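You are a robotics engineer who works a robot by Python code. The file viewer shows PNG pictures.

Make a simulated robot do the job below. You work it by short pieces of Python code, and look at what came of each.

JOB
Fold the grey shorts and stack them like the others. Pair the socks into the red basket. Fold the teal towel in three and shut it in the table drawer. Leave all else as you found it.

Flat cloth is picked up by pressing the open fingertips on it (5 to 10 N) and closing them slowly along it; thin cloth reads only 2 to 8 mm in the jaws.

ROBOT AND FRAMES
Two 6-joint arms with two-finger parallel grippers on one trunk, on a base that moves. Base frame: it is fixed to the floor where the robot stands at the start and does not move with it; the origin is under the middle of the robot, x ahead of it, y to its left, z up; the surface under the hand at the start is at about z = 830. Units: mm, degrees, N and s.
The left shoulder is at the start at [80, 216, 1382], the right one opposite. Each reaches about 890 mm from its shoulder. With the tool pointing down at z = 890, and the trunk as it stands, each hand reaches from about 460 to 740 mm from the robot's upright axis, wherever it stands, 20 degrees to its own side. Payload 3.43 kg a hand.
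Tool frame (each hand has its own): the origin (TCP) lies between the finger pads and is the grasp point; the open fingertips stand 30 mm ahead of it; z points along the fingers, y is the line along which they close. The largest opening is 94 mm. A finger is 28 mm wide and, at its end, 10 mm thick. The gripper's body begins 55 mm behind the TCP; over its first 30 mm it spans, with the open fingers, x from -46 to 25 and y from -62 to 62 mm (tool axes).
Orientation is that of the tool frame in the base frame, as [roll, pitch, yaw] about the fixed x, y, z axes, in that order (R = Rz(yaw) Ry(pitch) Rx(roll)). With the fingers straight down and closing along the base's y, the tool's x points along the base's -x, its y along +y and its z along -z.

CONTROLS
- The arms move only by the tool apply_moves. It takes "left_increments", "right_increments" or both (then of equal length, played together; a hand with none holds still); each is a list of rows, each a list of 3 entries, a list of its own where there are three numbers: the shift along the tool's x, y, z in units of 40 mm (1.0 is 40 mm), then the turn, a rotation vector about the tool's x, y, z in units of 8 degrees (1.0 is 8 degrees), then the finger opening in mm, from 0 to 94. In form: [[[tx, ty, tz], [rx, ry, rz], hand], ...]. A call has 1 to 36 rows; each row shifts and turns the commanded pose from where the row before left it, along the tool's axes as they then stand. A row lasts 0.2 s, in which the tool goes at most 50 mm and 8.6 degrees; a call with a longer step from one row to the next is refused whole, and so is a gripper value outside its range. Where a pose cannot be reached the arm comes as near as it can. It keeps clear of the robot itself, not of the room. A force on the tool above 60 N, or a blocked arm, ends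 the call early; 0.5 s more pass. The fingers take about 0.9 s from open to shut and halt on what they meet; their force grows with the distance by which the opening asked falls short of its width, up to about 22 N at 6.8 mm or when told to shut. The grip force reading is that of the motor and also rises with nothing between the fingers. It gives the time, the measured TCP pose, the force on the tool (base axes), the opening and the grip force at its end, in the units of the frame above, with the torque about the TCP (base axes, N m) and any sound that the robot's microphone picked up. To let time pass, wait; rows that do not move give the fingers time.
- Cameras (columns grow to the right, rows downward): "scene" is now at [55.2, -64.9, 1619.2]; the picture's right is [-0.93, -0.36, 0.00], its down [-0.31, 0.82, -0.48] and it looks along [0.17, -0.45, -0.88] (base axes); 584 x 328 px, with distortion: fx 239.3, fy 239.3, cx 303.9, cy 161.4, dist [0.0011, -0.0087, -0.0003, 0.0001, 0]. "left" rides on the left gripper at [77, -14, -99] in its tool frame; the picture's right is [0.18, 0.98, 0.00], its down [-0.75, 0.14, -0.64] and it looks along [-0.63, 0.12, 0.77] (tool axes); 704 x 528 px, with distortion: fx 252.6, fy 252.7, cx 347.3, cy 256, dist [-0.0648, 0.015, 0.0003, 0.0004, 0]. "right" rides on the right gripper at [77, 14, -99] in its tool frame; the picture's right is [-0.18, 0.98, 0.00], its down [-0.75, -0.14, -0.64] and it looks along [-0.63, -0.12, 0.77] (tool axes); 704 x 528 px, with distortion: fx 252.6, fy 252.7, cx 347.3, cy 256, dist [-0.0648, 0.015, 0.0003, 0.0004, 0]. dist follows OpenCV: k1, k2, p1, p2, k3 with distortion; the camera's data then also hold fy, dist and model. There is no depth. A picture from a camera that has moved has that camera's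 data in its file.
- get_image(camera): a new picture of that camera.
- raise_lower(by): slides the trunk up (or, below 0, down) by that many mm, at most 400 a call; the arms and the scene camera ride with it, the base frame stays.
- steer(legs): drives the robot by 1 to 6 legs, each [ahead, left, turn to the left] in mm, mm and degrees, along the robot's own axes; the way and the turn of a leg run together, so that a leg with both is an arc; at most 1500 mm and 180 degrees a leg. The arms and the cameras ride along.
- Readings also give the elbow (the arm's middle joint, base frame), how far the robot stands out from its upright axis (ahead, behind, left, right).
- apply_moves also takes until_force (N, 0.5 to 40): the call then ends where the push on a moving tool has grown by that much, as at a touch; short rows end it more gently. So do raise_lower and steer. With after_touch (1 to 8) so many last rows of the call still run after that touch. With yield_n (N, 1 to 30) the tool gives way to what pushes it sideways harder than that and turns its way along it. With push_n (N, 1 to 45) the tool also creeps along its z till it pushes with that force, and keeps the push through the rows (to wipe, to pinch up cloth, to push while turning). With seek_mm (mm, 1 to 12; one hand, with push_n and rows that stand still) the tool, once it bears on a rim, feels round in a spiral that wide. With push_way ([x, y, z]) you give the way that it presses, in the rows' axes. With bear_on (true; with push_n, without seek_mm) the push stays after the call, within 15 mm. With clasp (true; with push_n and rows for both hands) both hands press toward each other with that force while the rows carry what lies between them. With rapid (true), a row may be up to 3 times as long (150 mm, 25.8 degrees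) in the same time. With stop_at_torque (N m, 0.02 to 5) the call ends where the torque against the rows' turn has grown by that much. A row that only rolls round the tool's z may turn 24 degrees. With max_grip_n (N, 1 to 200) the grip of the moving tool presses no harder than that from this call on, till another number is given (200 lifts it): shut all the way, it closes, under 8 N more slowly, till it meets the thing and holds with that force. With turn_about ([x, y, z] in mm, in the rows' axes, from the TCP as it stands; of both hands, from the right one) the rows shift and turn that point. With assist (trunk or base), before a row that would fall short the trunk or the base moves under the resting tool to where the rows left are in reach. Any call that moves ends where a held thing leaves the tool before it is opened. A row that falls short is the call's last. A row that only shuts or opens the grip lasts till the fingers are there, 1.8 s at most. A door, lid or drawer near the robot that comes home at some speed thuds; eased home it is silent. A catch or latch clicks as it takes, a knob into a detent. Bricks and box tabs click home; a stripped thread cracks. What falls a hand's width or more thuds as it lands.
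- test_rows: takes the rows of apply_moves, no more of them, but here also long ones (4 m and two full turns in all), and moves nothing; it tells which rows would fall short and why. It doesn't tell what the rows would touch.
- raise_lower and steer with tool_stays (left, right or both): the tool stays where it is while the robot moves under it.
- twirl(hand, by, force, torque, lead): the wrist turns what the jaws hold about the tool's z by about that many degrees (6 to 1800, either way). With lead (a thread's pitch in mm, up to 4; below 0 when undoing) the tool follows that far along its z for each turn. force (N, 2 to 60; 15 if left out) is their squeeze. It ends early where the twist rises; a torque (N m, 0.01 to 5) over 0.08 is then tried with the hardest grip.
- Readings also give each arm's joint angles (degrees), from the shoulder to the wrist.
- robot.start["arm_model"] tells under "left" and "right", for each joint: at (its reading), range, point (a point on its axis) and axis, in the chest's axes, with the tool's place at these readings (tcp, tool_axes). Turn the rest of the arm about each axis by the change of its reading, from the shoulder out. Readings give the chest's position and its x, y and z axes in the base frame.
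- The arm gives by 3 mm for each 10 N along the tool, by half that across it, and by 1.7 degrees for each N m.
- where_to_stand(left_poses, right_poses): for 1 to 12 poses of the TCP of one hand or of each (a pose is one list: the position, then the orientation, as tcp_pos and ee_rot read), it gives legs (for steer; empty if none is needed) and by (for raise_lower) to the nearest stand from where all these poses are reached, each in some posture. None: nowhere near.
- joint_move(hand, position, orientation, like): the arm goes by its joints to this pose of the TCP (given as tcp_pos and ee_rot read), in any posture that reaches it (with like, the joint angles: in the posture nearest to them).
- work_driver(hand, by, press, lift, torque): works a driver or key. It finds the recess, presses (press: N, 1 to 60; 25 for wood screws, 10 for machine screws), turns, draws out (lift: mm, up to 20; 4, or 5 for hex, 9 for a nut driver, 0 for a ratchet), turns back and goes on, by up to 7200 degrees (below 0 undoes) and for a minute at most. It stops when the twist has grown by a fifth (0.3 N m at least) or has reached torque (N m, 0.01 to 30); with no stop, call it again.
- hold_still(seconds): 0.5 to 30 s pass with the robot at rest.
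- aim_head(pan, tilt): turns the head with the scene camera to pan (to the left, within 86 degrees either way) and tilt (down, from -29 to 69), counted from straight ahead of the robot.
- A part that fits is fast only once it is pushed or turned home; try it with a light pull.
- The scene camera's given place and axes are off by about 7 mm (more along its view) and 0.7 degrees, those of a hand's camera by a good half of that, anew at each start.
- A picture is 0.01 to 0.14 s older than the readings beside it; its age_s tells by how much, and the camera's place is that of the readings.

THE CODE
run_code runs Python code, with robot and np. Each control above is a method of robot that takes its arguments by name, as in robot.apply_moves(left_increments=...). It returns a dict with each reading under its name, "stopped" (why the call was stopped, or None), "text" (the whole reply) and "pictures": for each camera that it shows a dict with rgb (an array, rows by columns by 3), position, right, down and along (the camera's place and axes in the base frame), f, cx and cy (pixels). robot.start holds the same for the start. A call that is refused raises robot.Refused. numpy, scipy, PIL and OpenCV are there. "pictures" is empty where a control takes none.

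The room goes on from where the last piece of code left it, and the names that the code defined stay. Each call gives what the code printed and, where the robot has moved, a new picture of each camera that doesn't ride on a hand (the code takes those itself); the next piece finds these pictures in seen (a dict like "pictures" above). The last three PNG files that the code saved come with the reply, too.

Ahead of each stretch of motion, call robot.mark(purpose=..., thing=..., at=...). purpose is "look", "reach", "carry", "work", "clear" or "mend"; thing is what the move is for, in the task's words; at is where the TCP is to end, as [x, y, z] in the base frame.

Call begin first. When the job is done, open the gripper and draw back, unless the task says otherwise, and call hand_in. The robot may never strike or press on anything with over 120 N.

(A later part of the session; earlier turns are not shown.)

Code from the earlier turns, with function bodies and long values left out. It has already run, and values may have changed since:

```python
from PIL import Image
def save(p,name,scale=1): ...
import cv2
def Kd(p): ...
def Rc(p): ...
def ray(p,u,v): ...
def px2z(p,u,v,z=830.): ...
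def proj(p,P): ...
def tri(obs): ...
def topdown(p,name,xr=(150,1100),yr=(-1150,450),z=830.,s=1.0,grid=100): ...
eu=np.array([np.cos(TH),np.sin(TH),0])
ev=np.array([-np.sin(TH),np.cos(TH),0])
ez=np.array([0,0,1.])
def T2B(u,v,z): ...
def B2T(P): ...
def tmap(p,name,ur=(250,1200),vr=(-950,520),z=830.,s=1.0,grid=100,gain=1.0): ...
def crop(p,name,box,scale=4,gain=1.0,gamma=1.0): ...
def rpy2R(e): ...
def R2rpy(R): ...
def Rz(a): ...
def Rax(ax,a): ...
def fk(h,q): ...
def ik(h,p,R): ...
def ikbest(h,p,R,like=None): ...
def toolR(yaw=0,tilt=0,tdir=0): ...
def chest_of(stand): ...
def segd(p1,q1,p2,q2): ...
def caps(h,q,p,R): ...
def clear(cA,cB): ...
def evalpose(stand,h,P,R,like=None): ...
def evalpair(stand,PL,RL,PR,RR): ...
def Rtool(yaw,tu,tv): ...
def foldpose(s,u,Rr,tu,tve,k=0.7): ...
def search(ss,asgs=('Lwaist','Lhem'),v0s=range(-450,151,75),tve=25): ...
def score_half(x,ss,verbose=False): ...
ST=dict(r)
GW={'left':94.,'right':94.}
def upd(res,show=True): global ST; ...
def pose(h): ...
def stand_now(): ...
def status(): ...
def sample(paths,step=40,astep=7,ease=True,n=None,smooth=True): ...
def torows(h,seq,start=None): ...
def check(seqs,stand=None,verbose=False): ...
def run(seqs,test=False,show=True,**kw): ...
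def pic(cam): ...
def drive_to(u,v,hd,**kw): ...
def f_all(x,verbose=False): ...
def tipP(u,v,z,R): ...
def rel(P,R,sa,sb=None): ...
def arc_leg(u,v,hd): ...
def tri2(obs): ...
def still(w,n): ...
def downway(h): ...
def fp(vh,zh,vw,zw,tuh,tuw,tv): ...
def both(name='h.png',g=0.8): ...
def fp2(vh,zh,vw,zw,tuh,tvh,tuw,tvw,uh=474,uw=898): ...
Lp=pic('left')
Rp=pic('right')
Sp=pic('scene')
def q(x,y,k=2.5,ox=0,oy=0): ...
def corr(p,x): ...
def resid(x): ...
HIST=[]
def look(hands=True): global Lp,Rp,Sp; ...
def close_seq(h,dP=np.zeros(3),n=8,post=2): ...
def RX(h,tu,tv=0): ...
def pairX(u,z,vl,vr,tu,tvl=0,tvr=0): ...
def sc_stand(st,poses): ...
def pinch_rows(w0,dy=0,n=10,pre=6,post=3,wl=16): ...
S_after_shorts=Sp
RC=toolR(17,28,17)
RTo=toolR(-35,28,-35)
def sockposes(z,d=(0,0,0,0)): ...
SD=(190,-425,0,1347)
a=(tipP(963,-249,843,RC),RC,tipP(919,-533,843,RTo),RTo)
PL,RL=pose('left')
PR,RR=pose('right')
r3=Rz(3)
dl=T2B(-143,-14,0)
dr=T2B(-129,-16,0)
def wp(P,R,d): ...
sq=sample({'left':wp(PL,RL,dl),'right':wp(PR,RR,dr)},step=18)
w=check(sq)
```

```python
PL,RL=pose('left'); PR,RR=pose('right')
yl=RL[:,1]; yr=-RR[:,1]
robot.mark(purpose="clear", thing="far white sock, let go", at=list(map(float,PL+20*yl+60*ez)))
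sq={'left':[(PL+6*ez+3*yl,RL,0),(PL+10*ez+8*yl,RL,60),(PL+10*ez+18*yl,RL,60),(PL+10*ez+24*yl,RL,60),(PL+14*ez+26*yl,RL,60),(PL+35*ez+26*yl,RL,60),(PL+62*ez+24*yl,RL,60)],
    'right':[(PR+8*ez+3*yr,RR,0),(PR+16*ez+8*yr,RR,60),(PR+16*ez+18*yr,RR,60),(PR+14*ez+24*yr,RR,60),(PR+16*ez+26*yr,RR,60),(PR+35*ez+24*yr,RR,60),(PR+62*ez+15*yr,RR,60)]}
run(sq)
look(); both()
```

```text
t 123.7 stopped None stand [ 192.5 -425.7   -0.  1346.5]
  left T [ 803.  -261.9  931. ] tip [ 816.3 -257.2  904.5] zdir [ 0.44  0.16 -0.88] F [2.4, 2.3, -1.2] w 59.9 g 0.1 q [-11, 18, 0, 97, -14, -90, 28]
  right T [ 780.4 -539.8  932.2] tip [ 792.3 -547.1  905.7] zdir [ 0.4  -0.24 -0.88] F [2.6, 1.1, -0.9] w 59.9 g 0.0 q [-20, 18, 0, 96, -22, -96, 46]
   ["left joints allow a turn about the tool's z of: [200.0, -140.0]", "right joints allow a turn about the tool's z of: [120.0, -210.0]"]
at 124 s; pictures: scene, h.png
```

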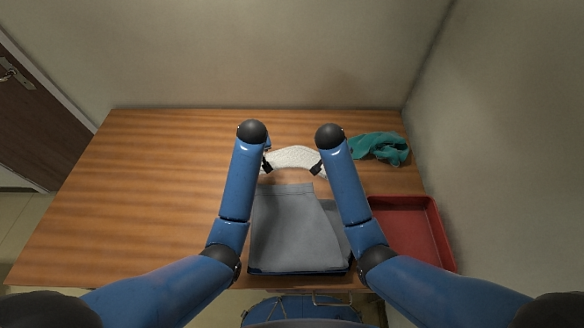

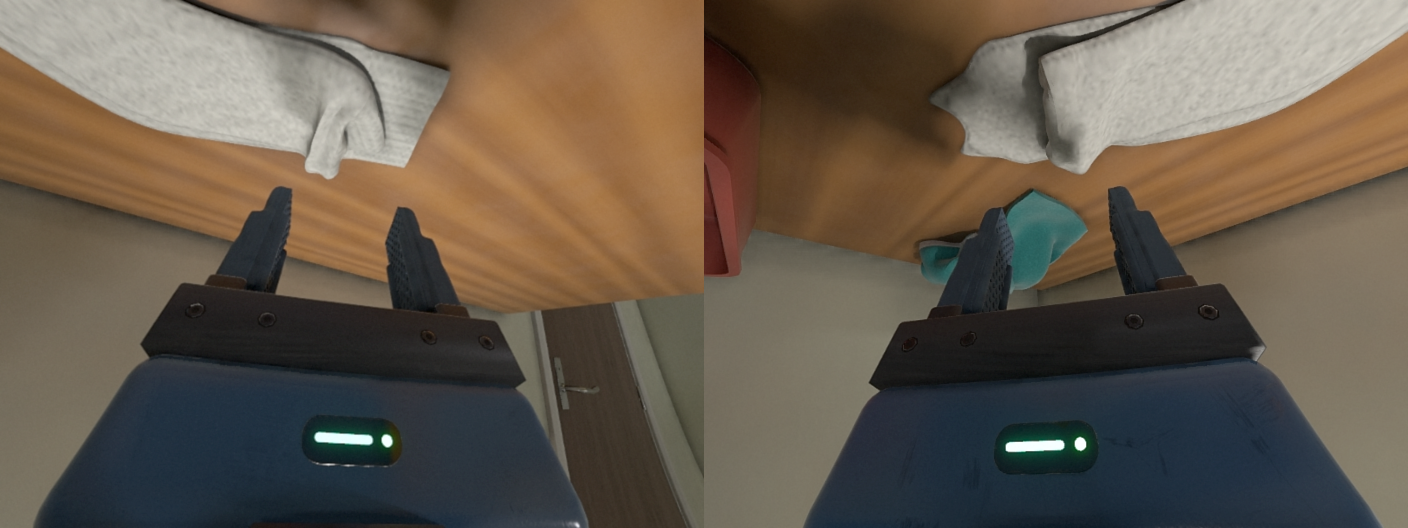

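```python
Rh=toolR(-9,24,-9); RLn=Rtool(0,22,0)
robot.mark(purpose="reach", thing="both socks, at the heel", at=list(map(float,tipP(860,-400,846,Rh))))
sq=sample({'left':[(tipP(770,-180,940,RLn),RLn,70),(tipP(715,-130,955,RLn),RLn,70),(tipP(700,-120,960,RLn),RLn,70)],
           'right':[(tipP(835,-445,905,Rh),Rh,70),(tipP(857,-402,885,Rh),Rh,70),(tipP(860,-400,846,Rh),Rh,70)]},step=32)
w=check(sq); run(sq)
look(); both(); tmap(Sp,'t1.png',ur=(380,1000),vr=(-900,-130),z=836,s=1.6,gain=1.0,grid=50)
print('basket rim',tri2([(Sp,*map(float,(433,197))),(S_after_shorts,401,179)]),tri2([(Sp,367,197),(S_after_shorts,351,179)]))
```

```text
rows 9 joint margin 5 clearance 87 max joint step 9
t 126.0 stopped None stand [ 192.4 -425.5   -0.  1346.5]
  left T [ 688.3 -120.3  987.6] tip [ 699.5 -120.2  959.8] zdir [ 0.37  0.   -0.93] F [1.1, 0.8, -0.8] w 68.9 g 0.0 q [15, 8, 0, 124, 6, -110, -11]
  right T [ 848.1 -397.4  873.3] tip [ 860.2 -399.5  845.9] zdir [ 0.4  -0.07 -0.91] F [0.9, 0.8, 1.8] w 68.9 g 0.0 q [-28, 35, 0, 60, -15, -76, 38]
   ["left joints allow a turn about the tool's z of: [160.0, -180.0]", "right joints allow a turn about the tool's z of: [130.0, -210.0]"]
basket rim (array([ 631.3, -817.5,  921.3]), array([0.3, 0.3])) (array([ 647.9, -628.1,  889. ]), array([1.6, 1.6]))
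at 126 s; pictures: scene, h.png, t1.png
```

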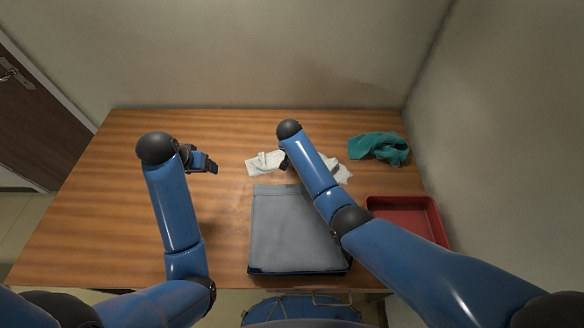

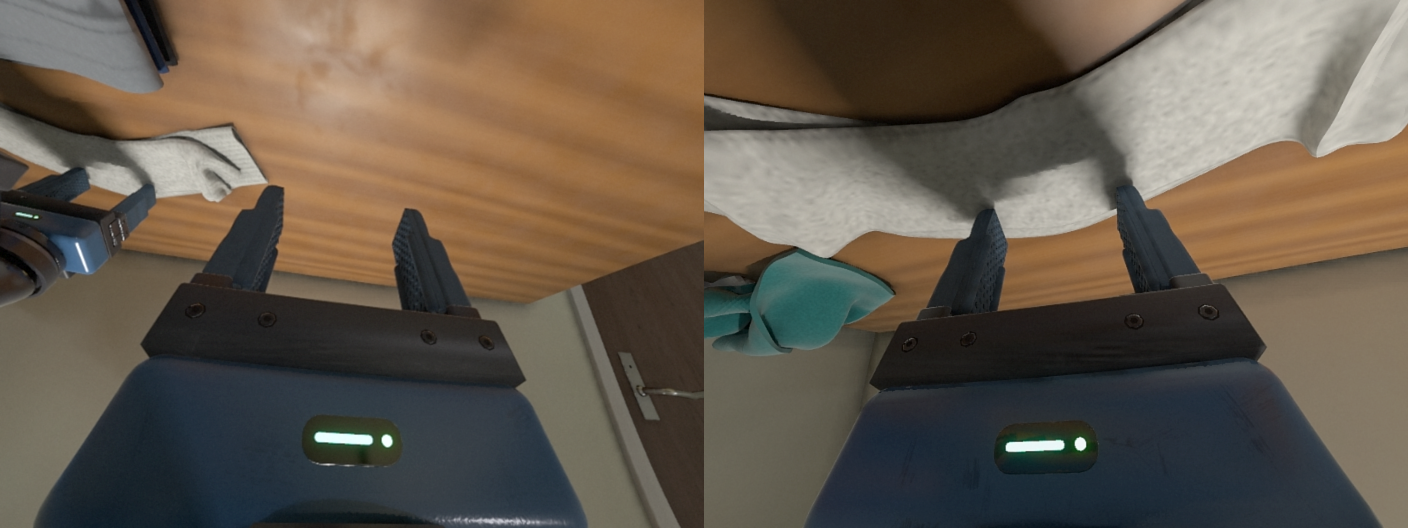

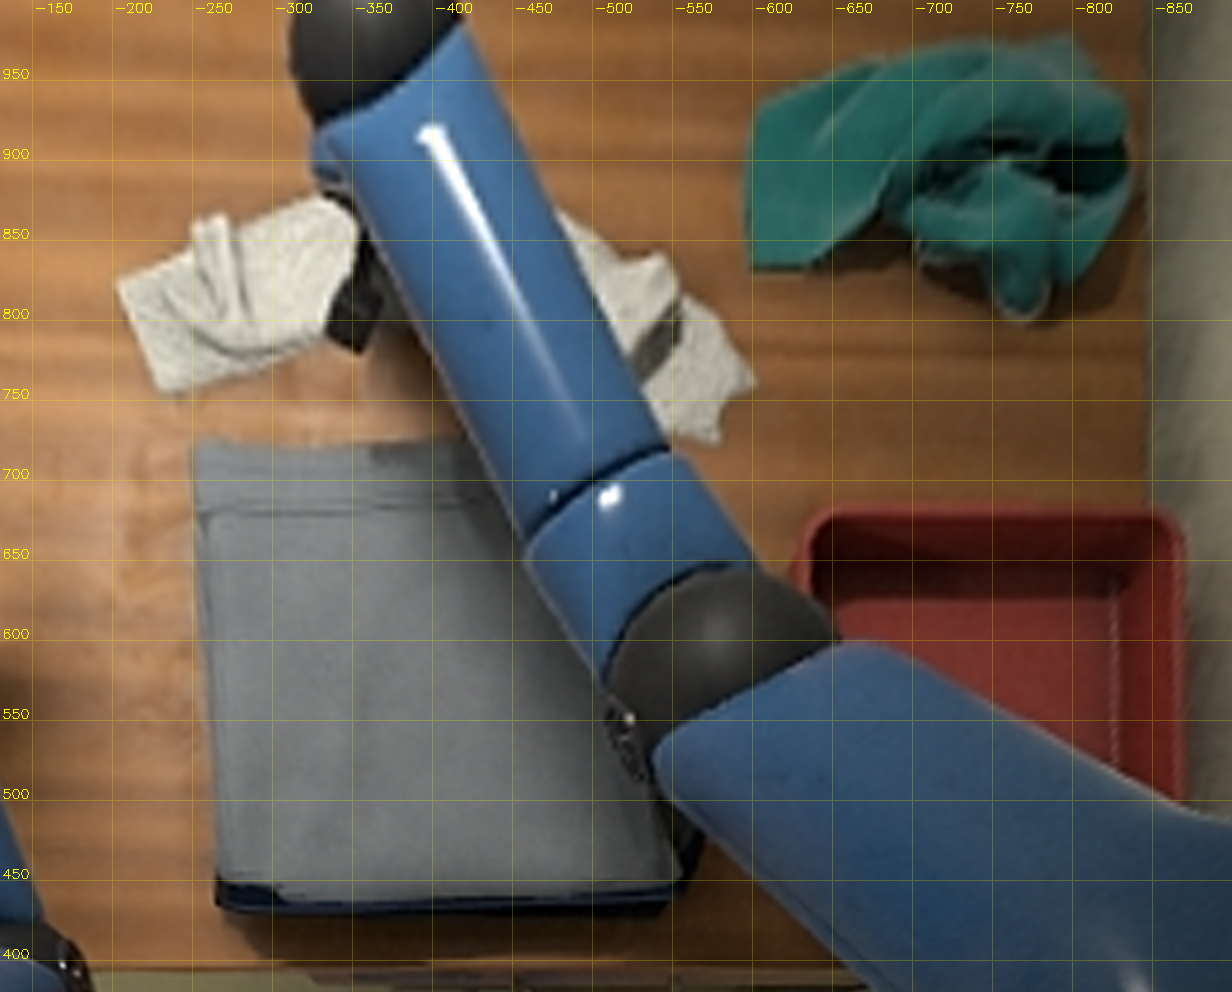

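```python
robot.mark(purpose="work", thing="both socks, pinch the heel", at=list(map(float,pose('right')[0]-4*ez)))
res=upd(robot.apply_moves(right_increments=pinch_rows(70,0,n=7,pre=4,post=1,wl=20),push_n=8,push_way=downway('right')))
GW['right']=0
if ST['right_gripper_width']>7:
    Rl=Rtool(-5,32,0)
    robot.mark(purpose="carry", thing="pair of socks, lift", at=list(map(float,tipP(830,-410,1110,Rl))))
    sq=sample({'right':[(tipP(855,-400,900,Rh),Rh,0),(tipP(830,-410,1010,Rl),Rl,0)]},step=30)
    w=check(sq); run(sq,show=False)
    upd(robot.raise_lower(by=100))
look(); both(); crop(Sp,'s1.png',(180,60,480,300),3.5,gamma=0.85)
```

```text
t 131.7 stopped None stand [ 191.3 -425.4    0.  1346.6]
  left T [ 687.2 -119.4  988.1] tip [ 698.4 -119.3  960.3] zdir [ 0.37  0.   -0.93] F [1.6, -0.2, -0.9] w 68.9 g 0.1 q [15, 8, 0, 124, 6, -110, -12]
  right T [ 848.  -397.3  867.4] tip [ 860.2 -399.4  840.1] zdir [ 0.41 -0.07 -0.91] F [0.5, 1.8, 8.0] w 7.6 g 14.3 q [-28, 35, 0, 59, -15, -74, 38]
   ["right joints allow a turn about the tool's z of: [130.0, -210.0]"]
rows 8 joint margin 18 clearance 96 max joint step 6
t 135.9 stopped None stand [ 192.6 -425.7   -0.  1446.2]
  left T [ 688.2 -119.9 1087.3] tip [ 699.4 -119.8 1059.5] zdir [ 0.37  0.   -0.93] F [1.7, 0.8, -0.1] w 68.9 g 0.1 q [15, 8, 0, 124, 6, -110, -11]
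  right T [ 814.8 -410.6 1130.9] tip [ 830.5 -410.7 1105.3] zdir [ 0.52 -0.   -0.85] F [0.9, -0.6, 0.9] w 7.6 g 13.6 q [-28, 30, 0, 96, -14, -97, 28]
at 137 s; pictures: scene, h.png, s1.png
```

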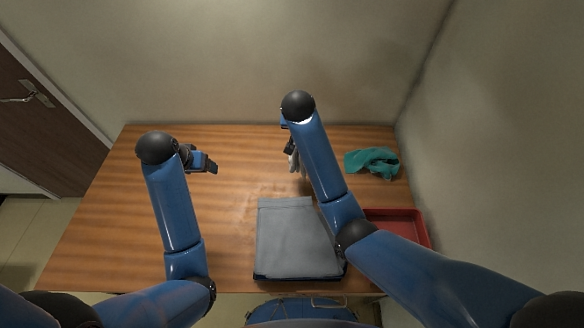

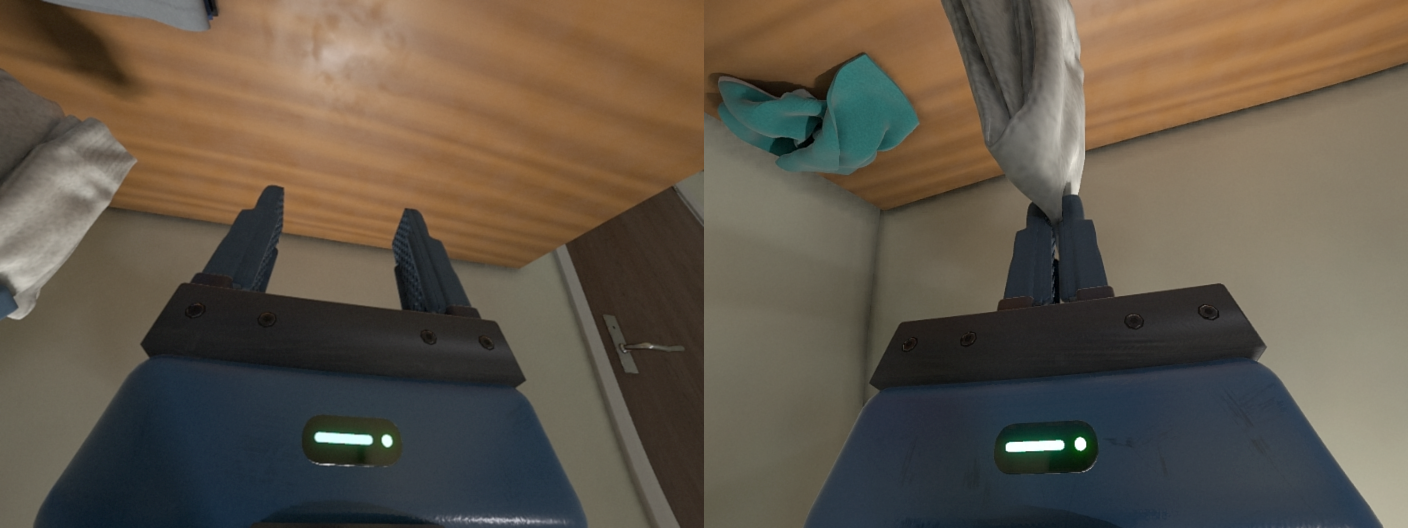

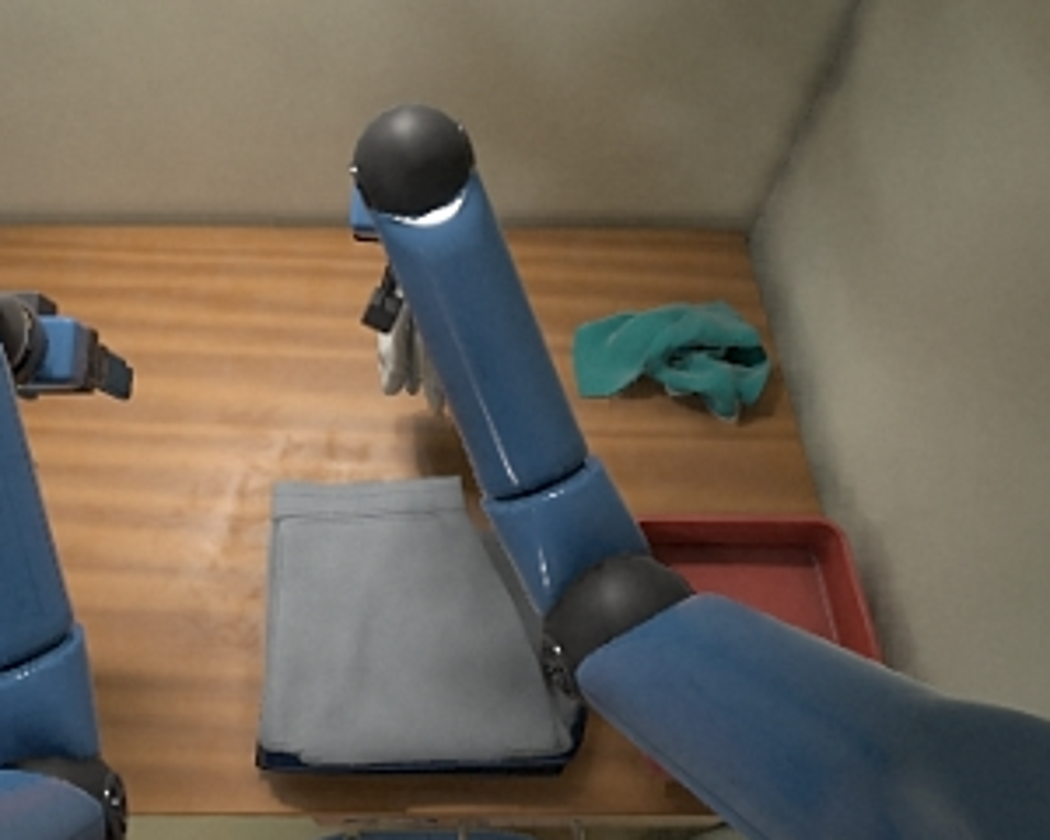

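```python
def px2v(p,a,b,v):
    w=ray(p,a,b); o=np.array(p['position'],float); return B2T(o+w*(v-o@ev)/(w@ev))
def px2u(p,a,b,u):
    w=ray(p,a,b); o=np.array(p['position'],float); return B2T(o+w*(u-o@eu)/(w@eu))
for a,b,v in ((136,160,-385),(98,120,-385),(0,70,-425),(20,318,-405)): print(px2v(Lp,a,b,v).round())
pts=[(tipP(740,-600,1125,Rtool(-3,32,-8)),Rtool(-3,32,-8)),(tipP(590,-765,1120,Rtool(0,35,-15)),Rtool(0,35,-15)),(tipP(580,-785,1030,Rtool(0,25,-22)),Rtool(0,25,-22)),(tipP(575,-740,965,Rtool(0,20,-25)),Rtool(0,20,-25)),(tipP(570,-685,872,Rtool(0,15,-28)),Rtool(0,15,-28))]
sq=sample({'right':[(P,R,0) for P,R in pts]},step=30)
w=check(sq,verbose=True)
```

```text
[ 845. -385.  910.]
[ 780. -385.  922.]
[ 736. -425.  935.]
[ 857. -405. 1118.]
0 {'left': 5, 'right': 17} 96 [15, 8, 0, 123, 6, -110, -11] [-27, 29, 0, 98, -14, -98, 26]
1 {'left': 5, 'right': 15} 96 [15, 8, 0, 123, 6, -110, -11] [-25, 27, 0, 102, -14, -100, 23]
2 {'left': 5, 'right': 13} 96 [15, 8, 0, 123, 6, -110, -11] [-23, 25, 0, 107, -14, -102, 20]
3 {'left': 5, 'right': 11} 94 [15, 8, 0, 123, 6, -110, -11] [-21, 22, 0, 111, -14, -104, 17]
4 {'left': 5, 'right': 9} 92 [15, 8, 0, 123, 6, -110, -11] [-19, 20, 0, 116, -14, -106, 14]
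5 {'left': 5, 'right': 8} 89 [15, 8, 0, 123, 6, -110, -11] [-16, 18, 0, 120, -14, -107, 10]
6 {'left': 5, 'right': 7} 86 [15, 8, 0, 123, 6, -110, -11] [-14, 15, 0, 124, -14, -108, 7]
7 {'left': 5, 'right': 6} 82 [15, 8, 0, 123, 6, -110, -11] [-11, 13, 0, 127, -13, -109, 4]
8 {'left': 5, 'right': 6} 77 [15, 8, 0, 123, 6, -110, -11] [-8, 10, 0, 132, -13, -109, 0]
9 {'left': 5, 'right': 5} 71 [15, 8, 0, 123, 6, -110, -11] [-4, 6, 0, 136, -11, -110, -3]
10 {'left': 5, 'right': 6} 63 [15, 8, 0, 123, 6, -110, -11] [0, 2, 0, 141, -10, -109, -7]
11 {'left': 5, 'right': 2} 54 [15, 8, 0, 123, 6, -110, -11] [5, -2, 0, 145, -7, -108, -12]
12 {'left': 5, 'right': -1} 45 [15, 8, 0, 123, 6, -110, -11] [11, -5, 0, 148, -4, -107, -16]
13 {'left': 5, 'right': -3} 36 [15, 8, 0, 123, 6, -110, -11] [16, -8, 0, 150, -2, -106, -21]
14 {'left': 5, 'right': -5} 28 [15, 8, 0, 123, 6, -110, -11] [20, -10, 0, 152, 0, -104, -24]
15 {'left': 5, 'right': -4} 26 [15, 8, 0, 123, 6, -110, -11] [22, -11, 0, 151, 0, -103, -27]
16 {'left': 5, 'right': -1} 20 [15, 8, 0, 123, 6, -110, -11] [20, -13, 0, 148, -4, -100, -27]
17 {'left': 5, 'right': 4} 14 [15, 8, 0, 123, 6, -110, -11] [19, -16, 0, 143, -8, -94, -27]
18 {'left': 5, 'right': 9} 13 [15, 8, 0, 123, 6, -110, -11] [16, -17, 0, 138, -12, -90, -25]
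19 {'left': 5, 'right': 12} 15 [15, 8, 0, 123, 6, -110, -11] [11, -19, 0, 135, -16, -88, -20]
20 {'left': 5, 'right': 15} 20 [15, 8, 0, 123, 6, -110, -11] [4, -20, 0, 132, -21, -88, -13]
21 {'left': 5, 'right': 19} 25 [15, 8, 0, 123, 6, -110, -11] [-1, -20, 0, 128, -24, -87, -7]
22 {'left': 5, 'right': 24} 30 [15, 8, 0, 123, 6, -110, -11] [-6, -20, 0, 123, -27, -86, -1]
23 {'left': 5, 'right': 29} 35 [15, 8, 0, 123, 6, -110, -11] [-10, -19, 0, 118, -29, -86, 5]
24 {'left': 5, 'right': 29} 38 [15, 8, 0, 123, 6, -110, -11] [-13, -18, 0, 114, -30, -86, 9]
25 {'left': 5, 'right': 30} 40 [15, 8, 0, 123, 6, -110, -11] [-15, -18, 0, 111, -30, -85, 11]
rows 26 joint margin -5 clearance 13 max joint step 7
at 137 s; pictures: none, as the robot has not moved
```

```python
robot.mark(purpose="carry", thing="pair of socks, into the red basket", at=list(map(float,tipP(575,-690,880,Rtool(0,15,-28)))))
upd(robot.steer(legs=[[-60,0,0]]),False)
def tp(u,v,z,tu,tv,yaw=0): R=Rtool(yaw,tu,tv); return tipP(u,v,z,R),R
pts=[tp(700,-560,1140,32,-6,-3),tp(600,-715,1140,32,-12),tp(585,-770,1095,30,-16),tp(582,-785,1040,25,-20)]
sq=sample({'right':[(P,R,0) for P,R in pts]},step=28)
w=check(sq)
if w[0]>0 and w[1]>5: run(sq)
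look(); both(); crop(Sp,'s1.png',(280,120,480,320),5,gamma=0.85)
```

```text
rows 19 joint margin 1 clearance 49 max joint step 5
t 142.8 stopped None stand [ 130.5 -425.6   -0.  1446.2]
  left T [ 626.2 -119.8 1088. ] tip [ 637.5 -119.7 1060.2] zdir [ 0.37  0.   -0.93] F [2.0, 0.6, -0.8] w 68.9 g 0.0 q [15, 8, 0, 124, 6, -110, -11]
  right T [ 573.5 -775.1 1063.6] tip [ 586.  -784.4 1038. ] zdir [ 0.42 -0.31 -0.85] F [1.6, 1.3, 1.0] w 7.3 g 13.3 q [14, -5, 0, 131, -12, -97, -23]
   ["right joints allow a turn about the tool's z of: [190.0, -140.0]"]
at 144 s; pictures: scene, h.png, s1.png
```

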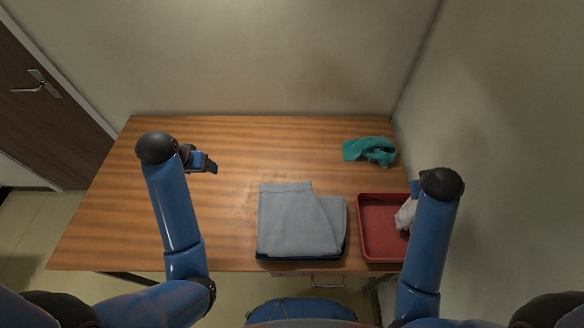

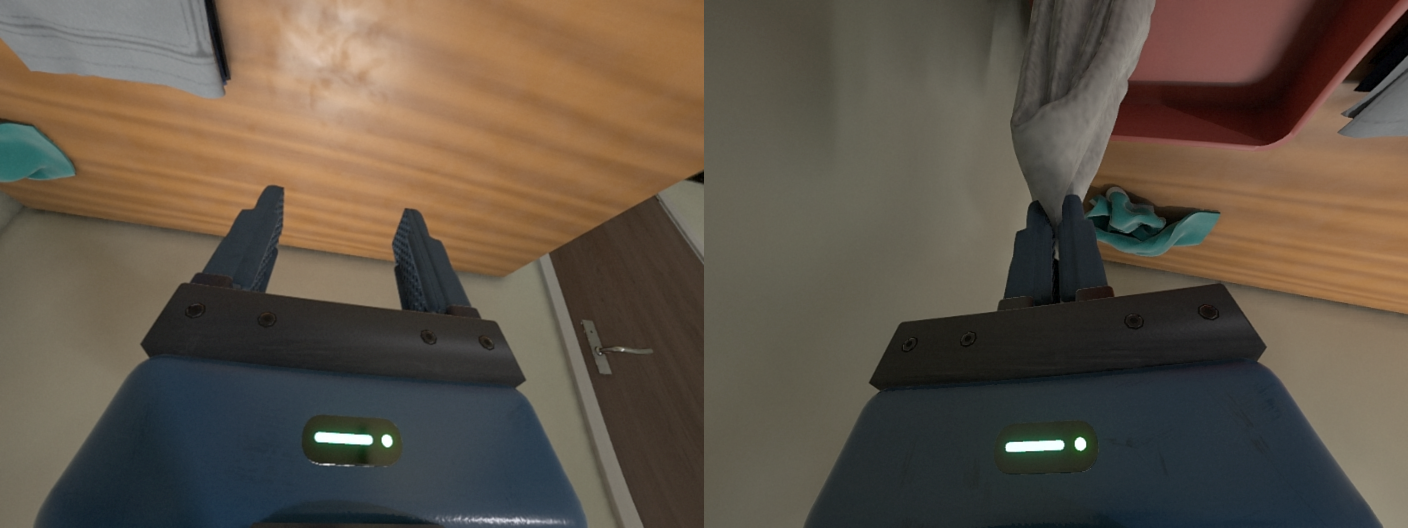

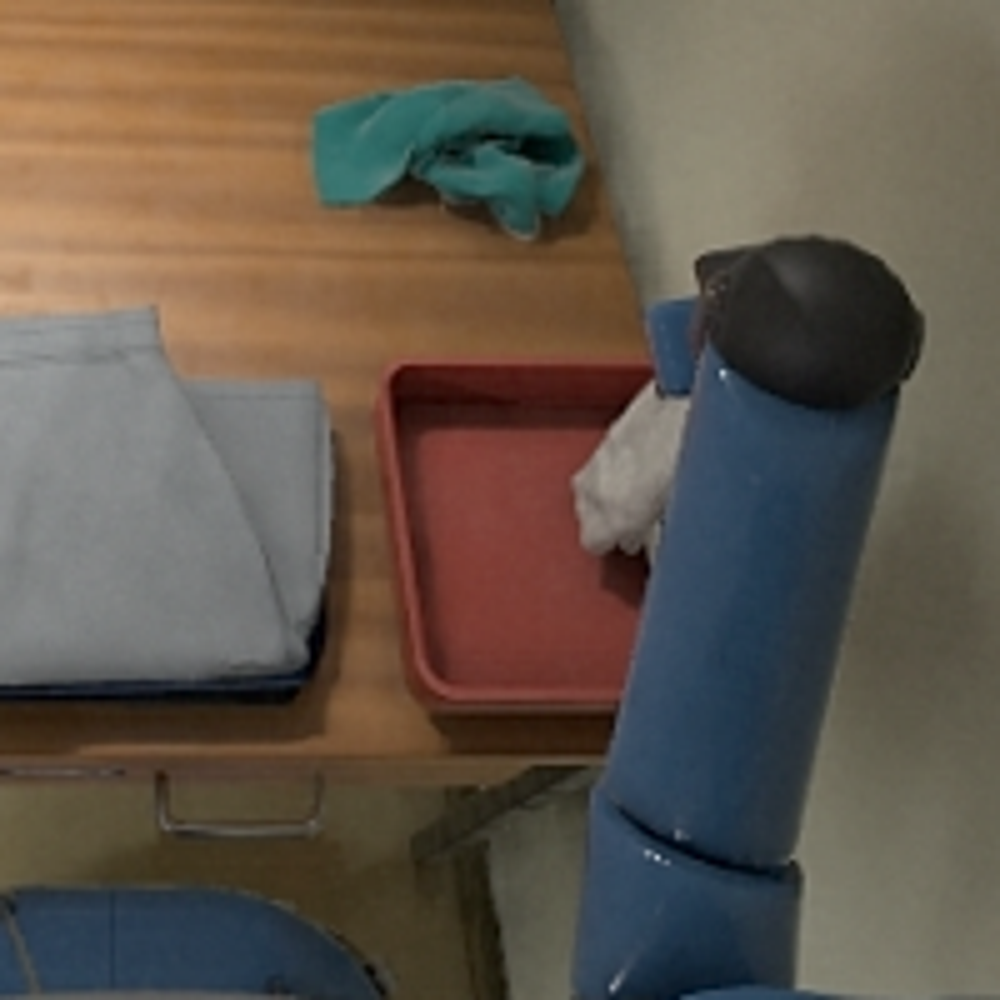

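```python
pts=[tp(580,-783,1012,23,-20),tp(583,-745,965,20,-20),tp(588,-705,915,17,-18),tp(590,-690,878,15,-16)]
sq=sample({'right':[(P,R,0) for P,R in pts]},step=20)
w=check(sq); run(sq)
look(); both('h0.png')
P,R=pose('right')
robot.mark(purpose="clear", thing="pair of socks, let go", at=list(map(float,tp(640,-670,990,22,-8)[0])))
run({'right':[(P,R,30)]},show=False)
sq=sample({'right':[(*tp(588,-686,925,17,-14),32),(*tp(640,-670,990,22,-8),50)]},step=30)
w=check(sq); run(sq)
look(); both(); crop(Sp,'s1.png',(280,120,480,320),5,gamma=0.85)
```

```text
rows 11 joint margin 17 clearance 39 max joint step 3
t 146.2 stopped None stand [ 130.5 -425.6    0.  1446.2]
  left T [ 626.2 -119.8 1088. ] tip [ 637.5 -119.7 1060.2] zdir [ 0.37  0.   -0.93] F [1.9, 0.6, -0.9] w 68.9 g 0.1 q [15, 8, 0, 124, 6, -110, -11]
  right T [ 583.5 -682.1  905.7] tip [ 591.3 -690.2  877.9] zdir [ 0.26 -0.27 -0.93] F [1.2, 0.1, 0.2] w 7.3 g 13.2 q [-3, -6, 0, 105, -16, -84, 0]
   ["right joints allow a turn about the tool's z of: [170.0, -170.0]"]
rows 6 joint margin 18 clearance 42 max joint step 5
t 149.2 stopped None stand [ 130.1 -425.7   -0.  1446.2]
  left T [ 625.9 -120.  1088.2] tip [ 637.2 -119.8 1060.4] zdir [ 0.37  0.   -0.93] F [2.0, 1.0, -0.9] w 68.9 g 0.0 q [15, 8, 0, 124, 6, -110, -11]
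  right T [ 628.1 -667.4 1017.3] tip [ 639.5 -671.1  989.8] zdir [ 0.38 -0.12 -0.92] F [0.5, 0.0, -1.2] w 50.4 g 0.0 q [0, 1, 0, 118, -7, -96, -4]
   ["right joints allow a turn about the tool's z of: [170.0, -160.0]"]
at 149 s; pictures: scene, h0.png, h.png, s1.png
```

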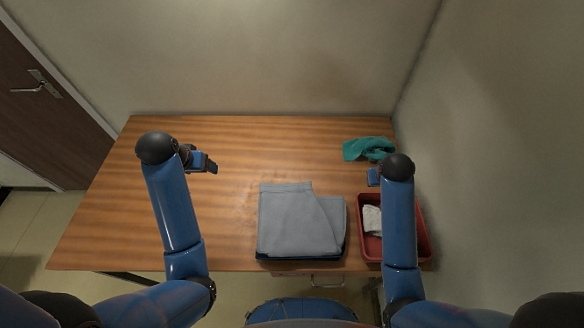

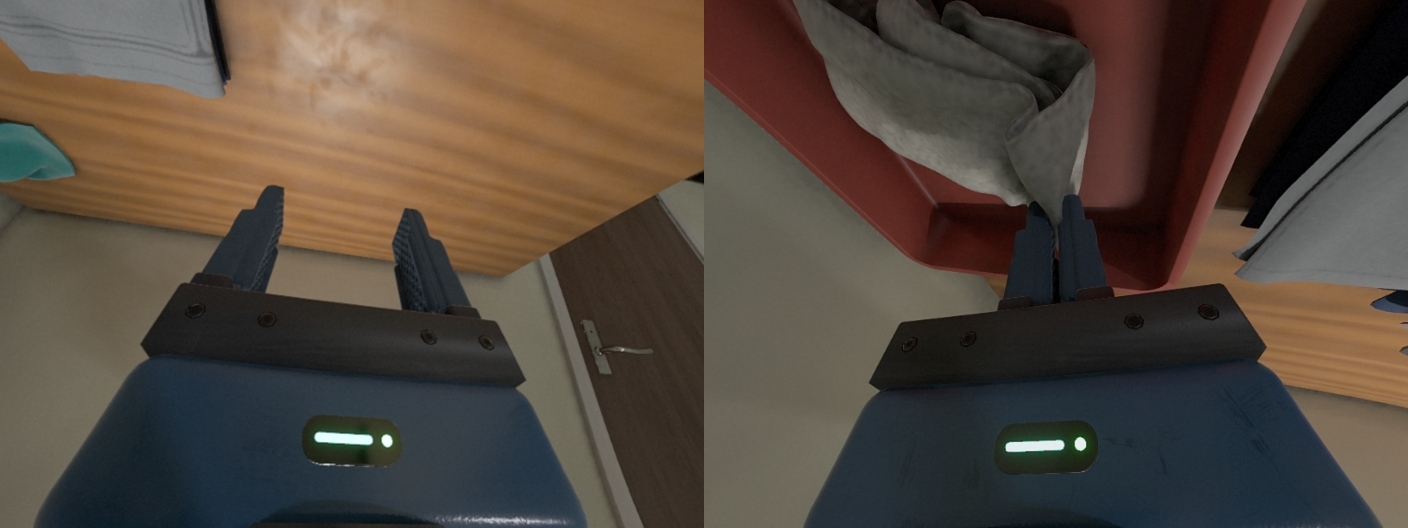

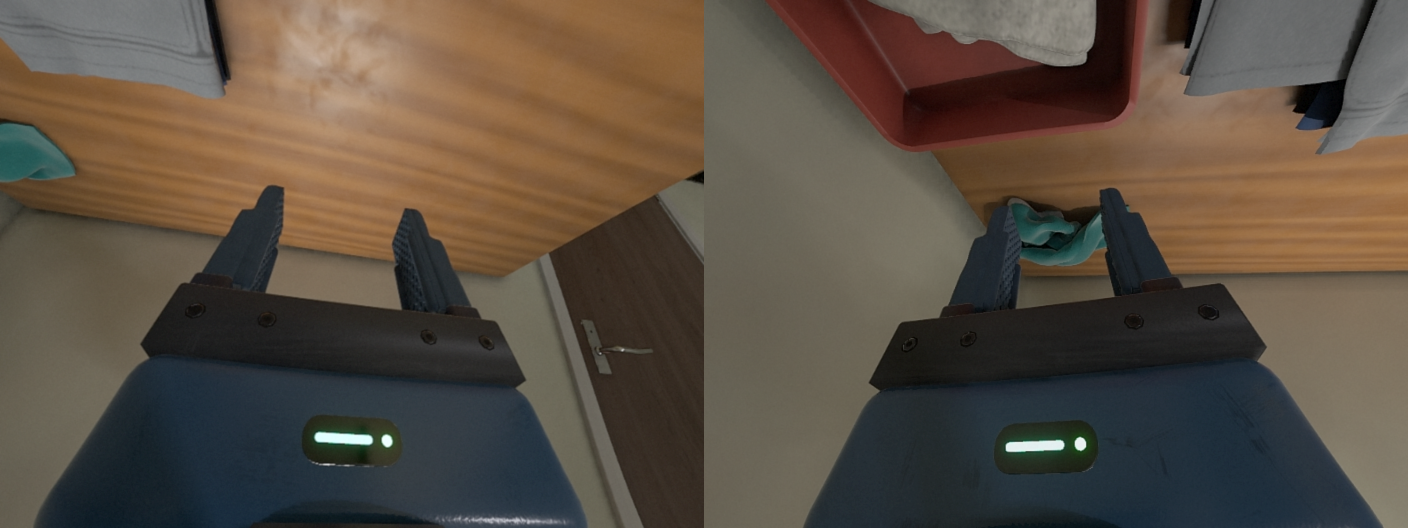

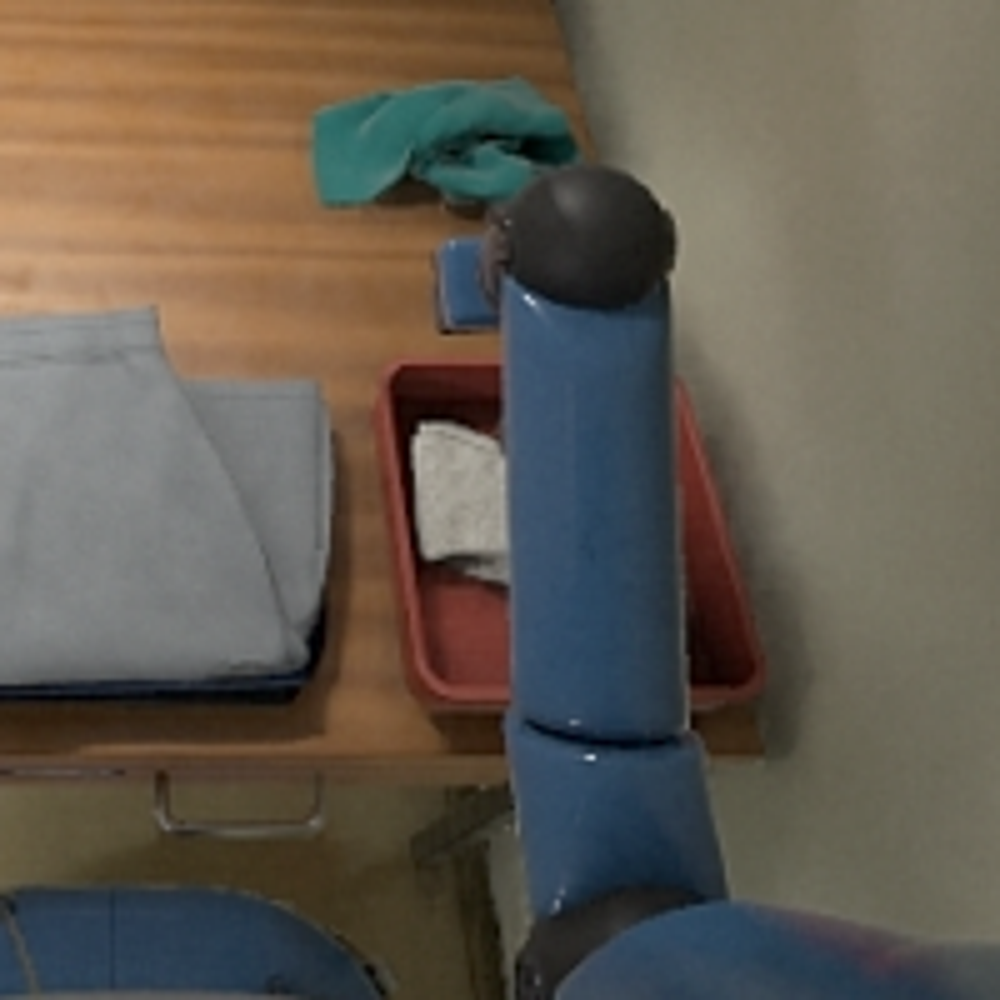

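```python
def cropP(p,P,rad,out=700,gamma=0.7):
    uv=proj(p,P)[0]; d=np.linalg.norm(P-p['position']); 
    z=(P-p['position'])/d; x=np.cross(z,ez); x/=np.linalg.norm(x); y=np.cross(z,x)
    g=np.linspace(-rad,rad,out); X,Y=np.meshgrid(g,g)
    Q=P+X.reshape(-1,1)*x+Y.reshape(-1,1)*y; m=proj(p,Q).astype(np.float32)
    im=cv2.remap(np.asarray(p['rgb']).astype(np.uint8),m[:,0].reshape(out,out),m[:,1].reshape(out,out),cv2.INTER_CUBIC)
    return (255*(im/255.)**gamma).astype(np.uint8)
Pt=T2B(880,-715,860)
for i,h in enumerate(HIST): print(i,B2T(h[2]['position']).round(),proj(h[2],Pt).round())
```

```text
0 [ 761. -131.  961.] [[-10000. -10000.]]
1 [759. -36. 931.] [[-10000. -10000.]]
2 [759. -42. 931.] [[-10000. -10000.]]
3 [ 760. -120.  928.] [[-10000. -10000.]]
4 [ 720. -141. 1042.] [[-10000. -10000.]]
5 [ 629. -230. 1038.] [[-10000. -10000.]]
6 [ 623. -225.  964.] [[-10000. -10000.]]
7 [ 593. -224. 1105.] [[-10000. -10000.]]
8 [ 560. -582. 1220.] [[217. -52.]]
9 [ 539. -580. 1095.] [[175. -84.]]
10 [ 356. -578.  933.] [[167. -35.]]
11 [ 347. -587. 1075.] [[149.  -5.]]
12 [ 811. -444.  990.] [[204. 238.]]
13 [ 831. -432.  916.] [[168. 308.]]
14 [ 698. -454.  922.] [[281. 310.]]
15 [ 691. -468.  984.] [[292. 263.]]
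16 [ 741. -366.  932.] [[ 64. 316.]]
17 [ 699. -390. 1176.] [[119. 130.]]
18 [ 462. -743. 1114.] [[436. 231.]]
19 [ 484. -647.  974.] [[368. 333.]]
20 [ 519. -645. 1077.] [[351. 239.]]
at 149 s; pictures: none, as the robot has not moved
```

```python
ims=[cropP(HIST[i][2],Pt,150,600) for i in (12,15,17,18,19,14)]
Image.fromarray(np.vstack([np.hstack(ims[:3]),np.hstack(ims[3:])])).save('c1.png')
Image.fromarray(np.hstack([cropP(HIST[16][0],Pt,150,700),cropP(HIST[17][0],Pt,150,700)])).save('c2.png')
```

```text
at 149 s; pictures: c1.png, c2.png
```

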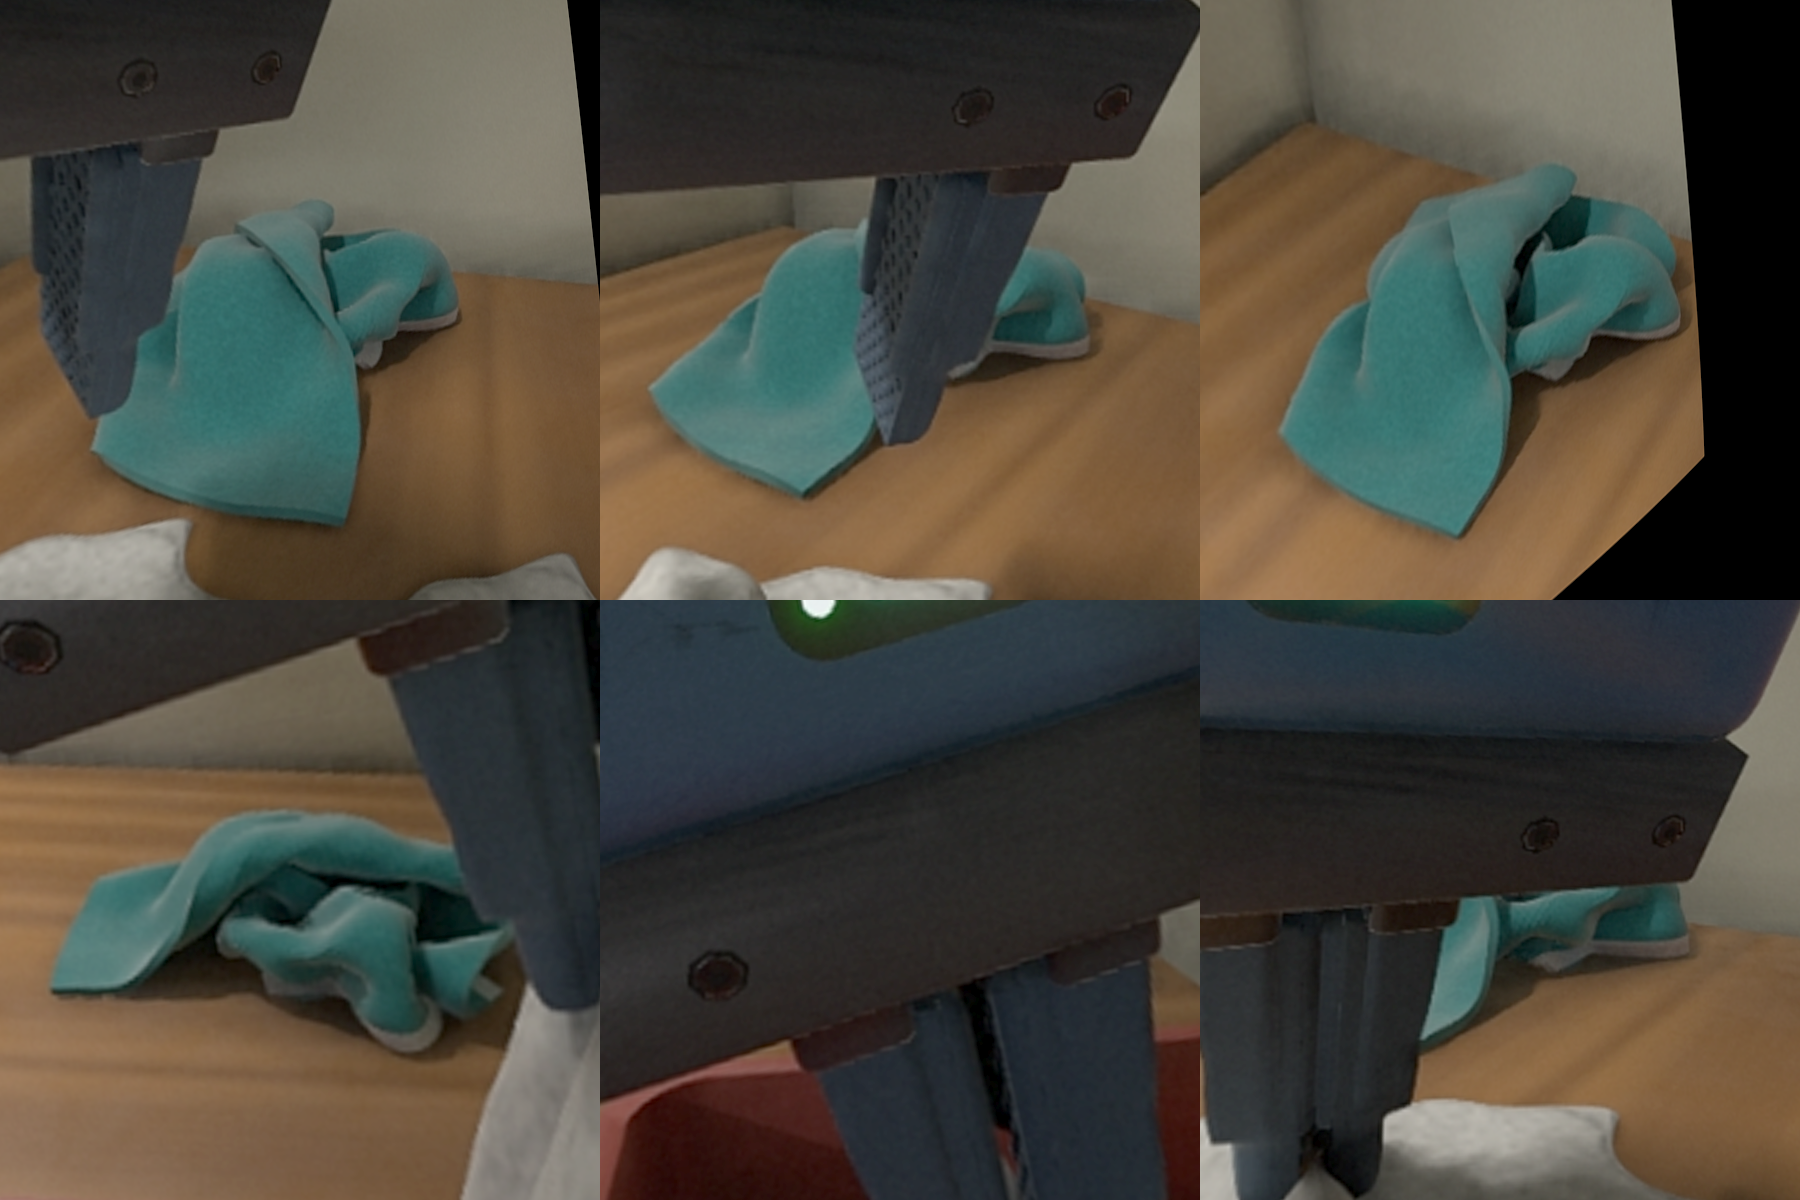

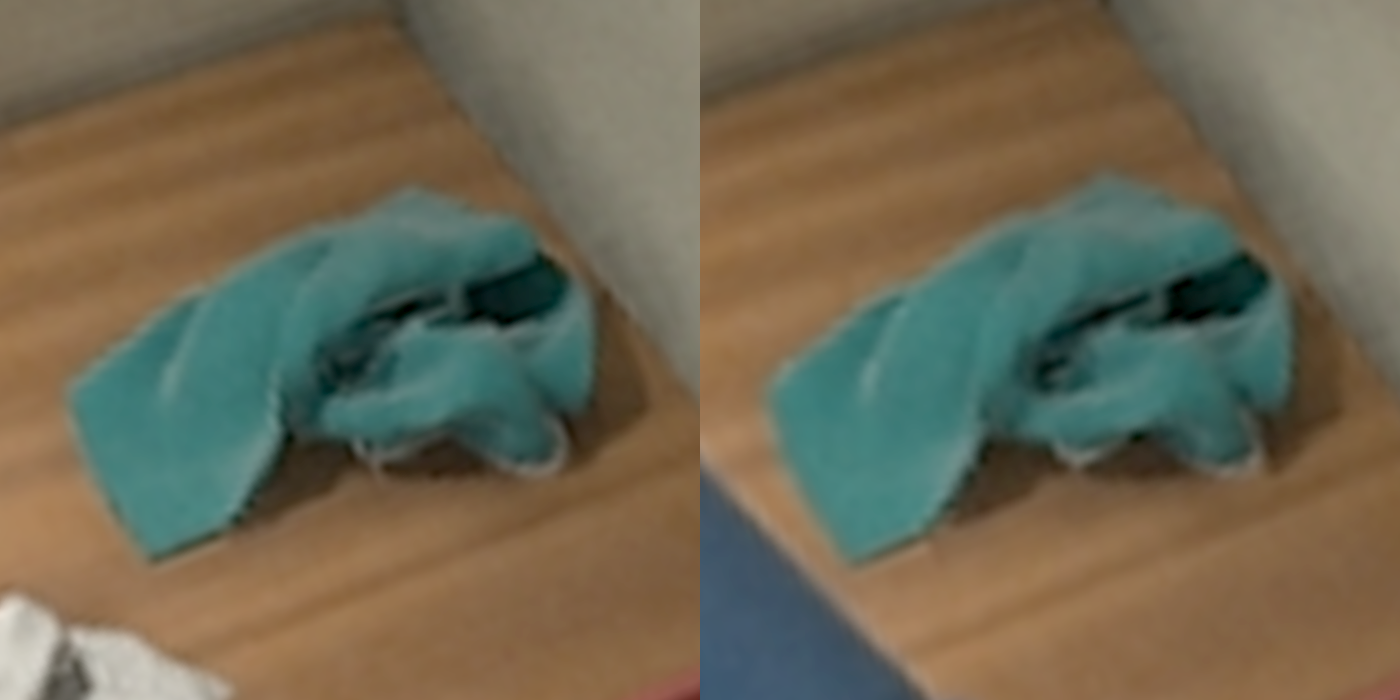

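```python
def cray(p,P,rad,out,x_,y_):
    d=np.linalg.norm(P-p['position']); z=(P-p['position'])/d; x=np.cross(z,ez); x/=np.linalg.norm(x); y=np.cross(z,x)
    Q=P+x*(-rad+2*rad*x_/(out-1))+y*(-rad+2*rad*y_/(out-1)); w=Q-p['position']; return np.array(p['position'],float),w/np.linalg.norm(w)
def meet(rs):
    A=np.zeros((3,3));b=np.zeros(3)
    for o,w in rs: M=np.eye(3)-np.outer(w,w);A+=M;b+=M@o
    X=np.linalg.solve(A,b); return X,max(np.linalg.norm(np.cross(X-o,w)) for o,w in rs)
def dens(pl,n=20): pl=np.array(pl,float); return np.vstack([np.linspace(a,b,n,endpoint=False) for a,b in zip(pl[:-1],pl[1:])])
e12=dens([(346,524),(355,480),(360,430),(356,380),(345,340),(320,310),(280,265),(240,232)])
for x_,y_ in [(52,391),(100,392),(135,385),(150,375),(165,360),(177,338),(185,315),(197,280)]:
    r1=cray(HIST[18][2],Pt,150,600,x_,y_)
    X,e=min((meet([r1,cray(HIST[12][2],Pt,150,600,*p_)]) for p_ in e12),key=lambda t:t[1]); print(B2T(X).round(),round(e,1))
print('corner',B2T(meet([cray(HIST[18][2],Pt,150,600,52,391),cray(HIST[12][2],Pt,150,600,346,524),cray(HIST[17][2],Pt,150,600,261,535)])[0]).round())
print('B',B2T(meet([cray(HIST[18][2],Pt,150,600,99,280),cray(HIST[12][2],Pt,150,600,94,450),cray(HIST[17][2],Pt,150,600,80,432)])[0]).round())
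print('lower heap left',B2T(meet([cray(HIST[18][2],Pt,150,600,220,335),cray(HIST[17][2],Pt,150,600,312,355)])[0]).round())
print('white corner',B2T(meet([cray(HIST[18][2],Pt,150,600,270,392),cray(HIST[17][2],Pt,150,600,355,378),cray(HIST[12][2],Pt,150,600,370,365)])[0]).round())
```

```text
[ 834. -599.  833.] 1.0
[ 835. -621.  831.] 0.1
[ 837. -639.  835.] 0.0
[ 838. -646.  841.] 0.1
[ 840. -654.  848.] 0.1
[ 843. -659.  859.] 0.1
[ 848. -663.  869.] 0.1
[ 861. -667.  881.] 0.2
corner [ 834. -600.  833.]
B [ 929. -601.  843.]
lower heap left [ 853. -680.  858.]
white corner [ 841. -704.  833.]
at 149 s; pictures: none, as the robot has not moved
```

```python
RA=toolR(-45,28,-45)
SE=(198,-425,0,1446)
Ppre=tipP(858,-624,900,RA)
robot.mark(purpose="reach", thing="teal towel, free corner", at=list(map(float,tipP(868,-634,845,RA))))
sq=sample({'right':[(*rel(Ppre+T2B(-60,0,50),RA,SE),46),(*rel(Ppre,RA,SE),46)]},step=35,astep=8)
w=check(sq); print(evalpose(SE,'right',tipP(868,-634,838,RA),RA)[:2]); run(sq,show=False)
upd(robot.steer(legs=[arc_leg(*SE[:3])]))
look(); both(); crop(Sp,'s1.png',(280,100,480,300),5,gamma=0.85)
tmap(Rp,'t1.png',ur=(780,1000),vr=(-780,-540),z=834,s=4,gain=1.2,grid=20)
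```

```text
rows 10 joint margin 19 clearance 60 max joint step 10
(array([ -9.39128737,  31.04436582,   0.        ,  45.60308492,
       -25.61931614, -61.9742203 ,  63.65219099]), np.float64(33.112970448435945))
t 153.8 stopped None stand [ 2.0030e+02 -4.2430e+02 -1.0000e-01  1.4462e+03]
  left T [ 696.4 -119.6 1087.5] tip [ 707.6 -119.6 1059.7] zdir [ 0.37  0.   -0.93] F [1.0, 2.1, 0.1] w 68.9 g 0.1 q [15, 8, 0, 124, 6, -110, -11]
  right T [ 849.4 -614.7  925.6] tip [ 859.3 -624.6  899.1] zdir [ 0.33 -0.33 -0.88] F [1.7, 1.1, 0.9] w 47.3 g 0.0 q [-11, 26, 0, 65, -24, -76, 58]
at 154 s; pictures: scene, h.png, s1.png, t1.png
```

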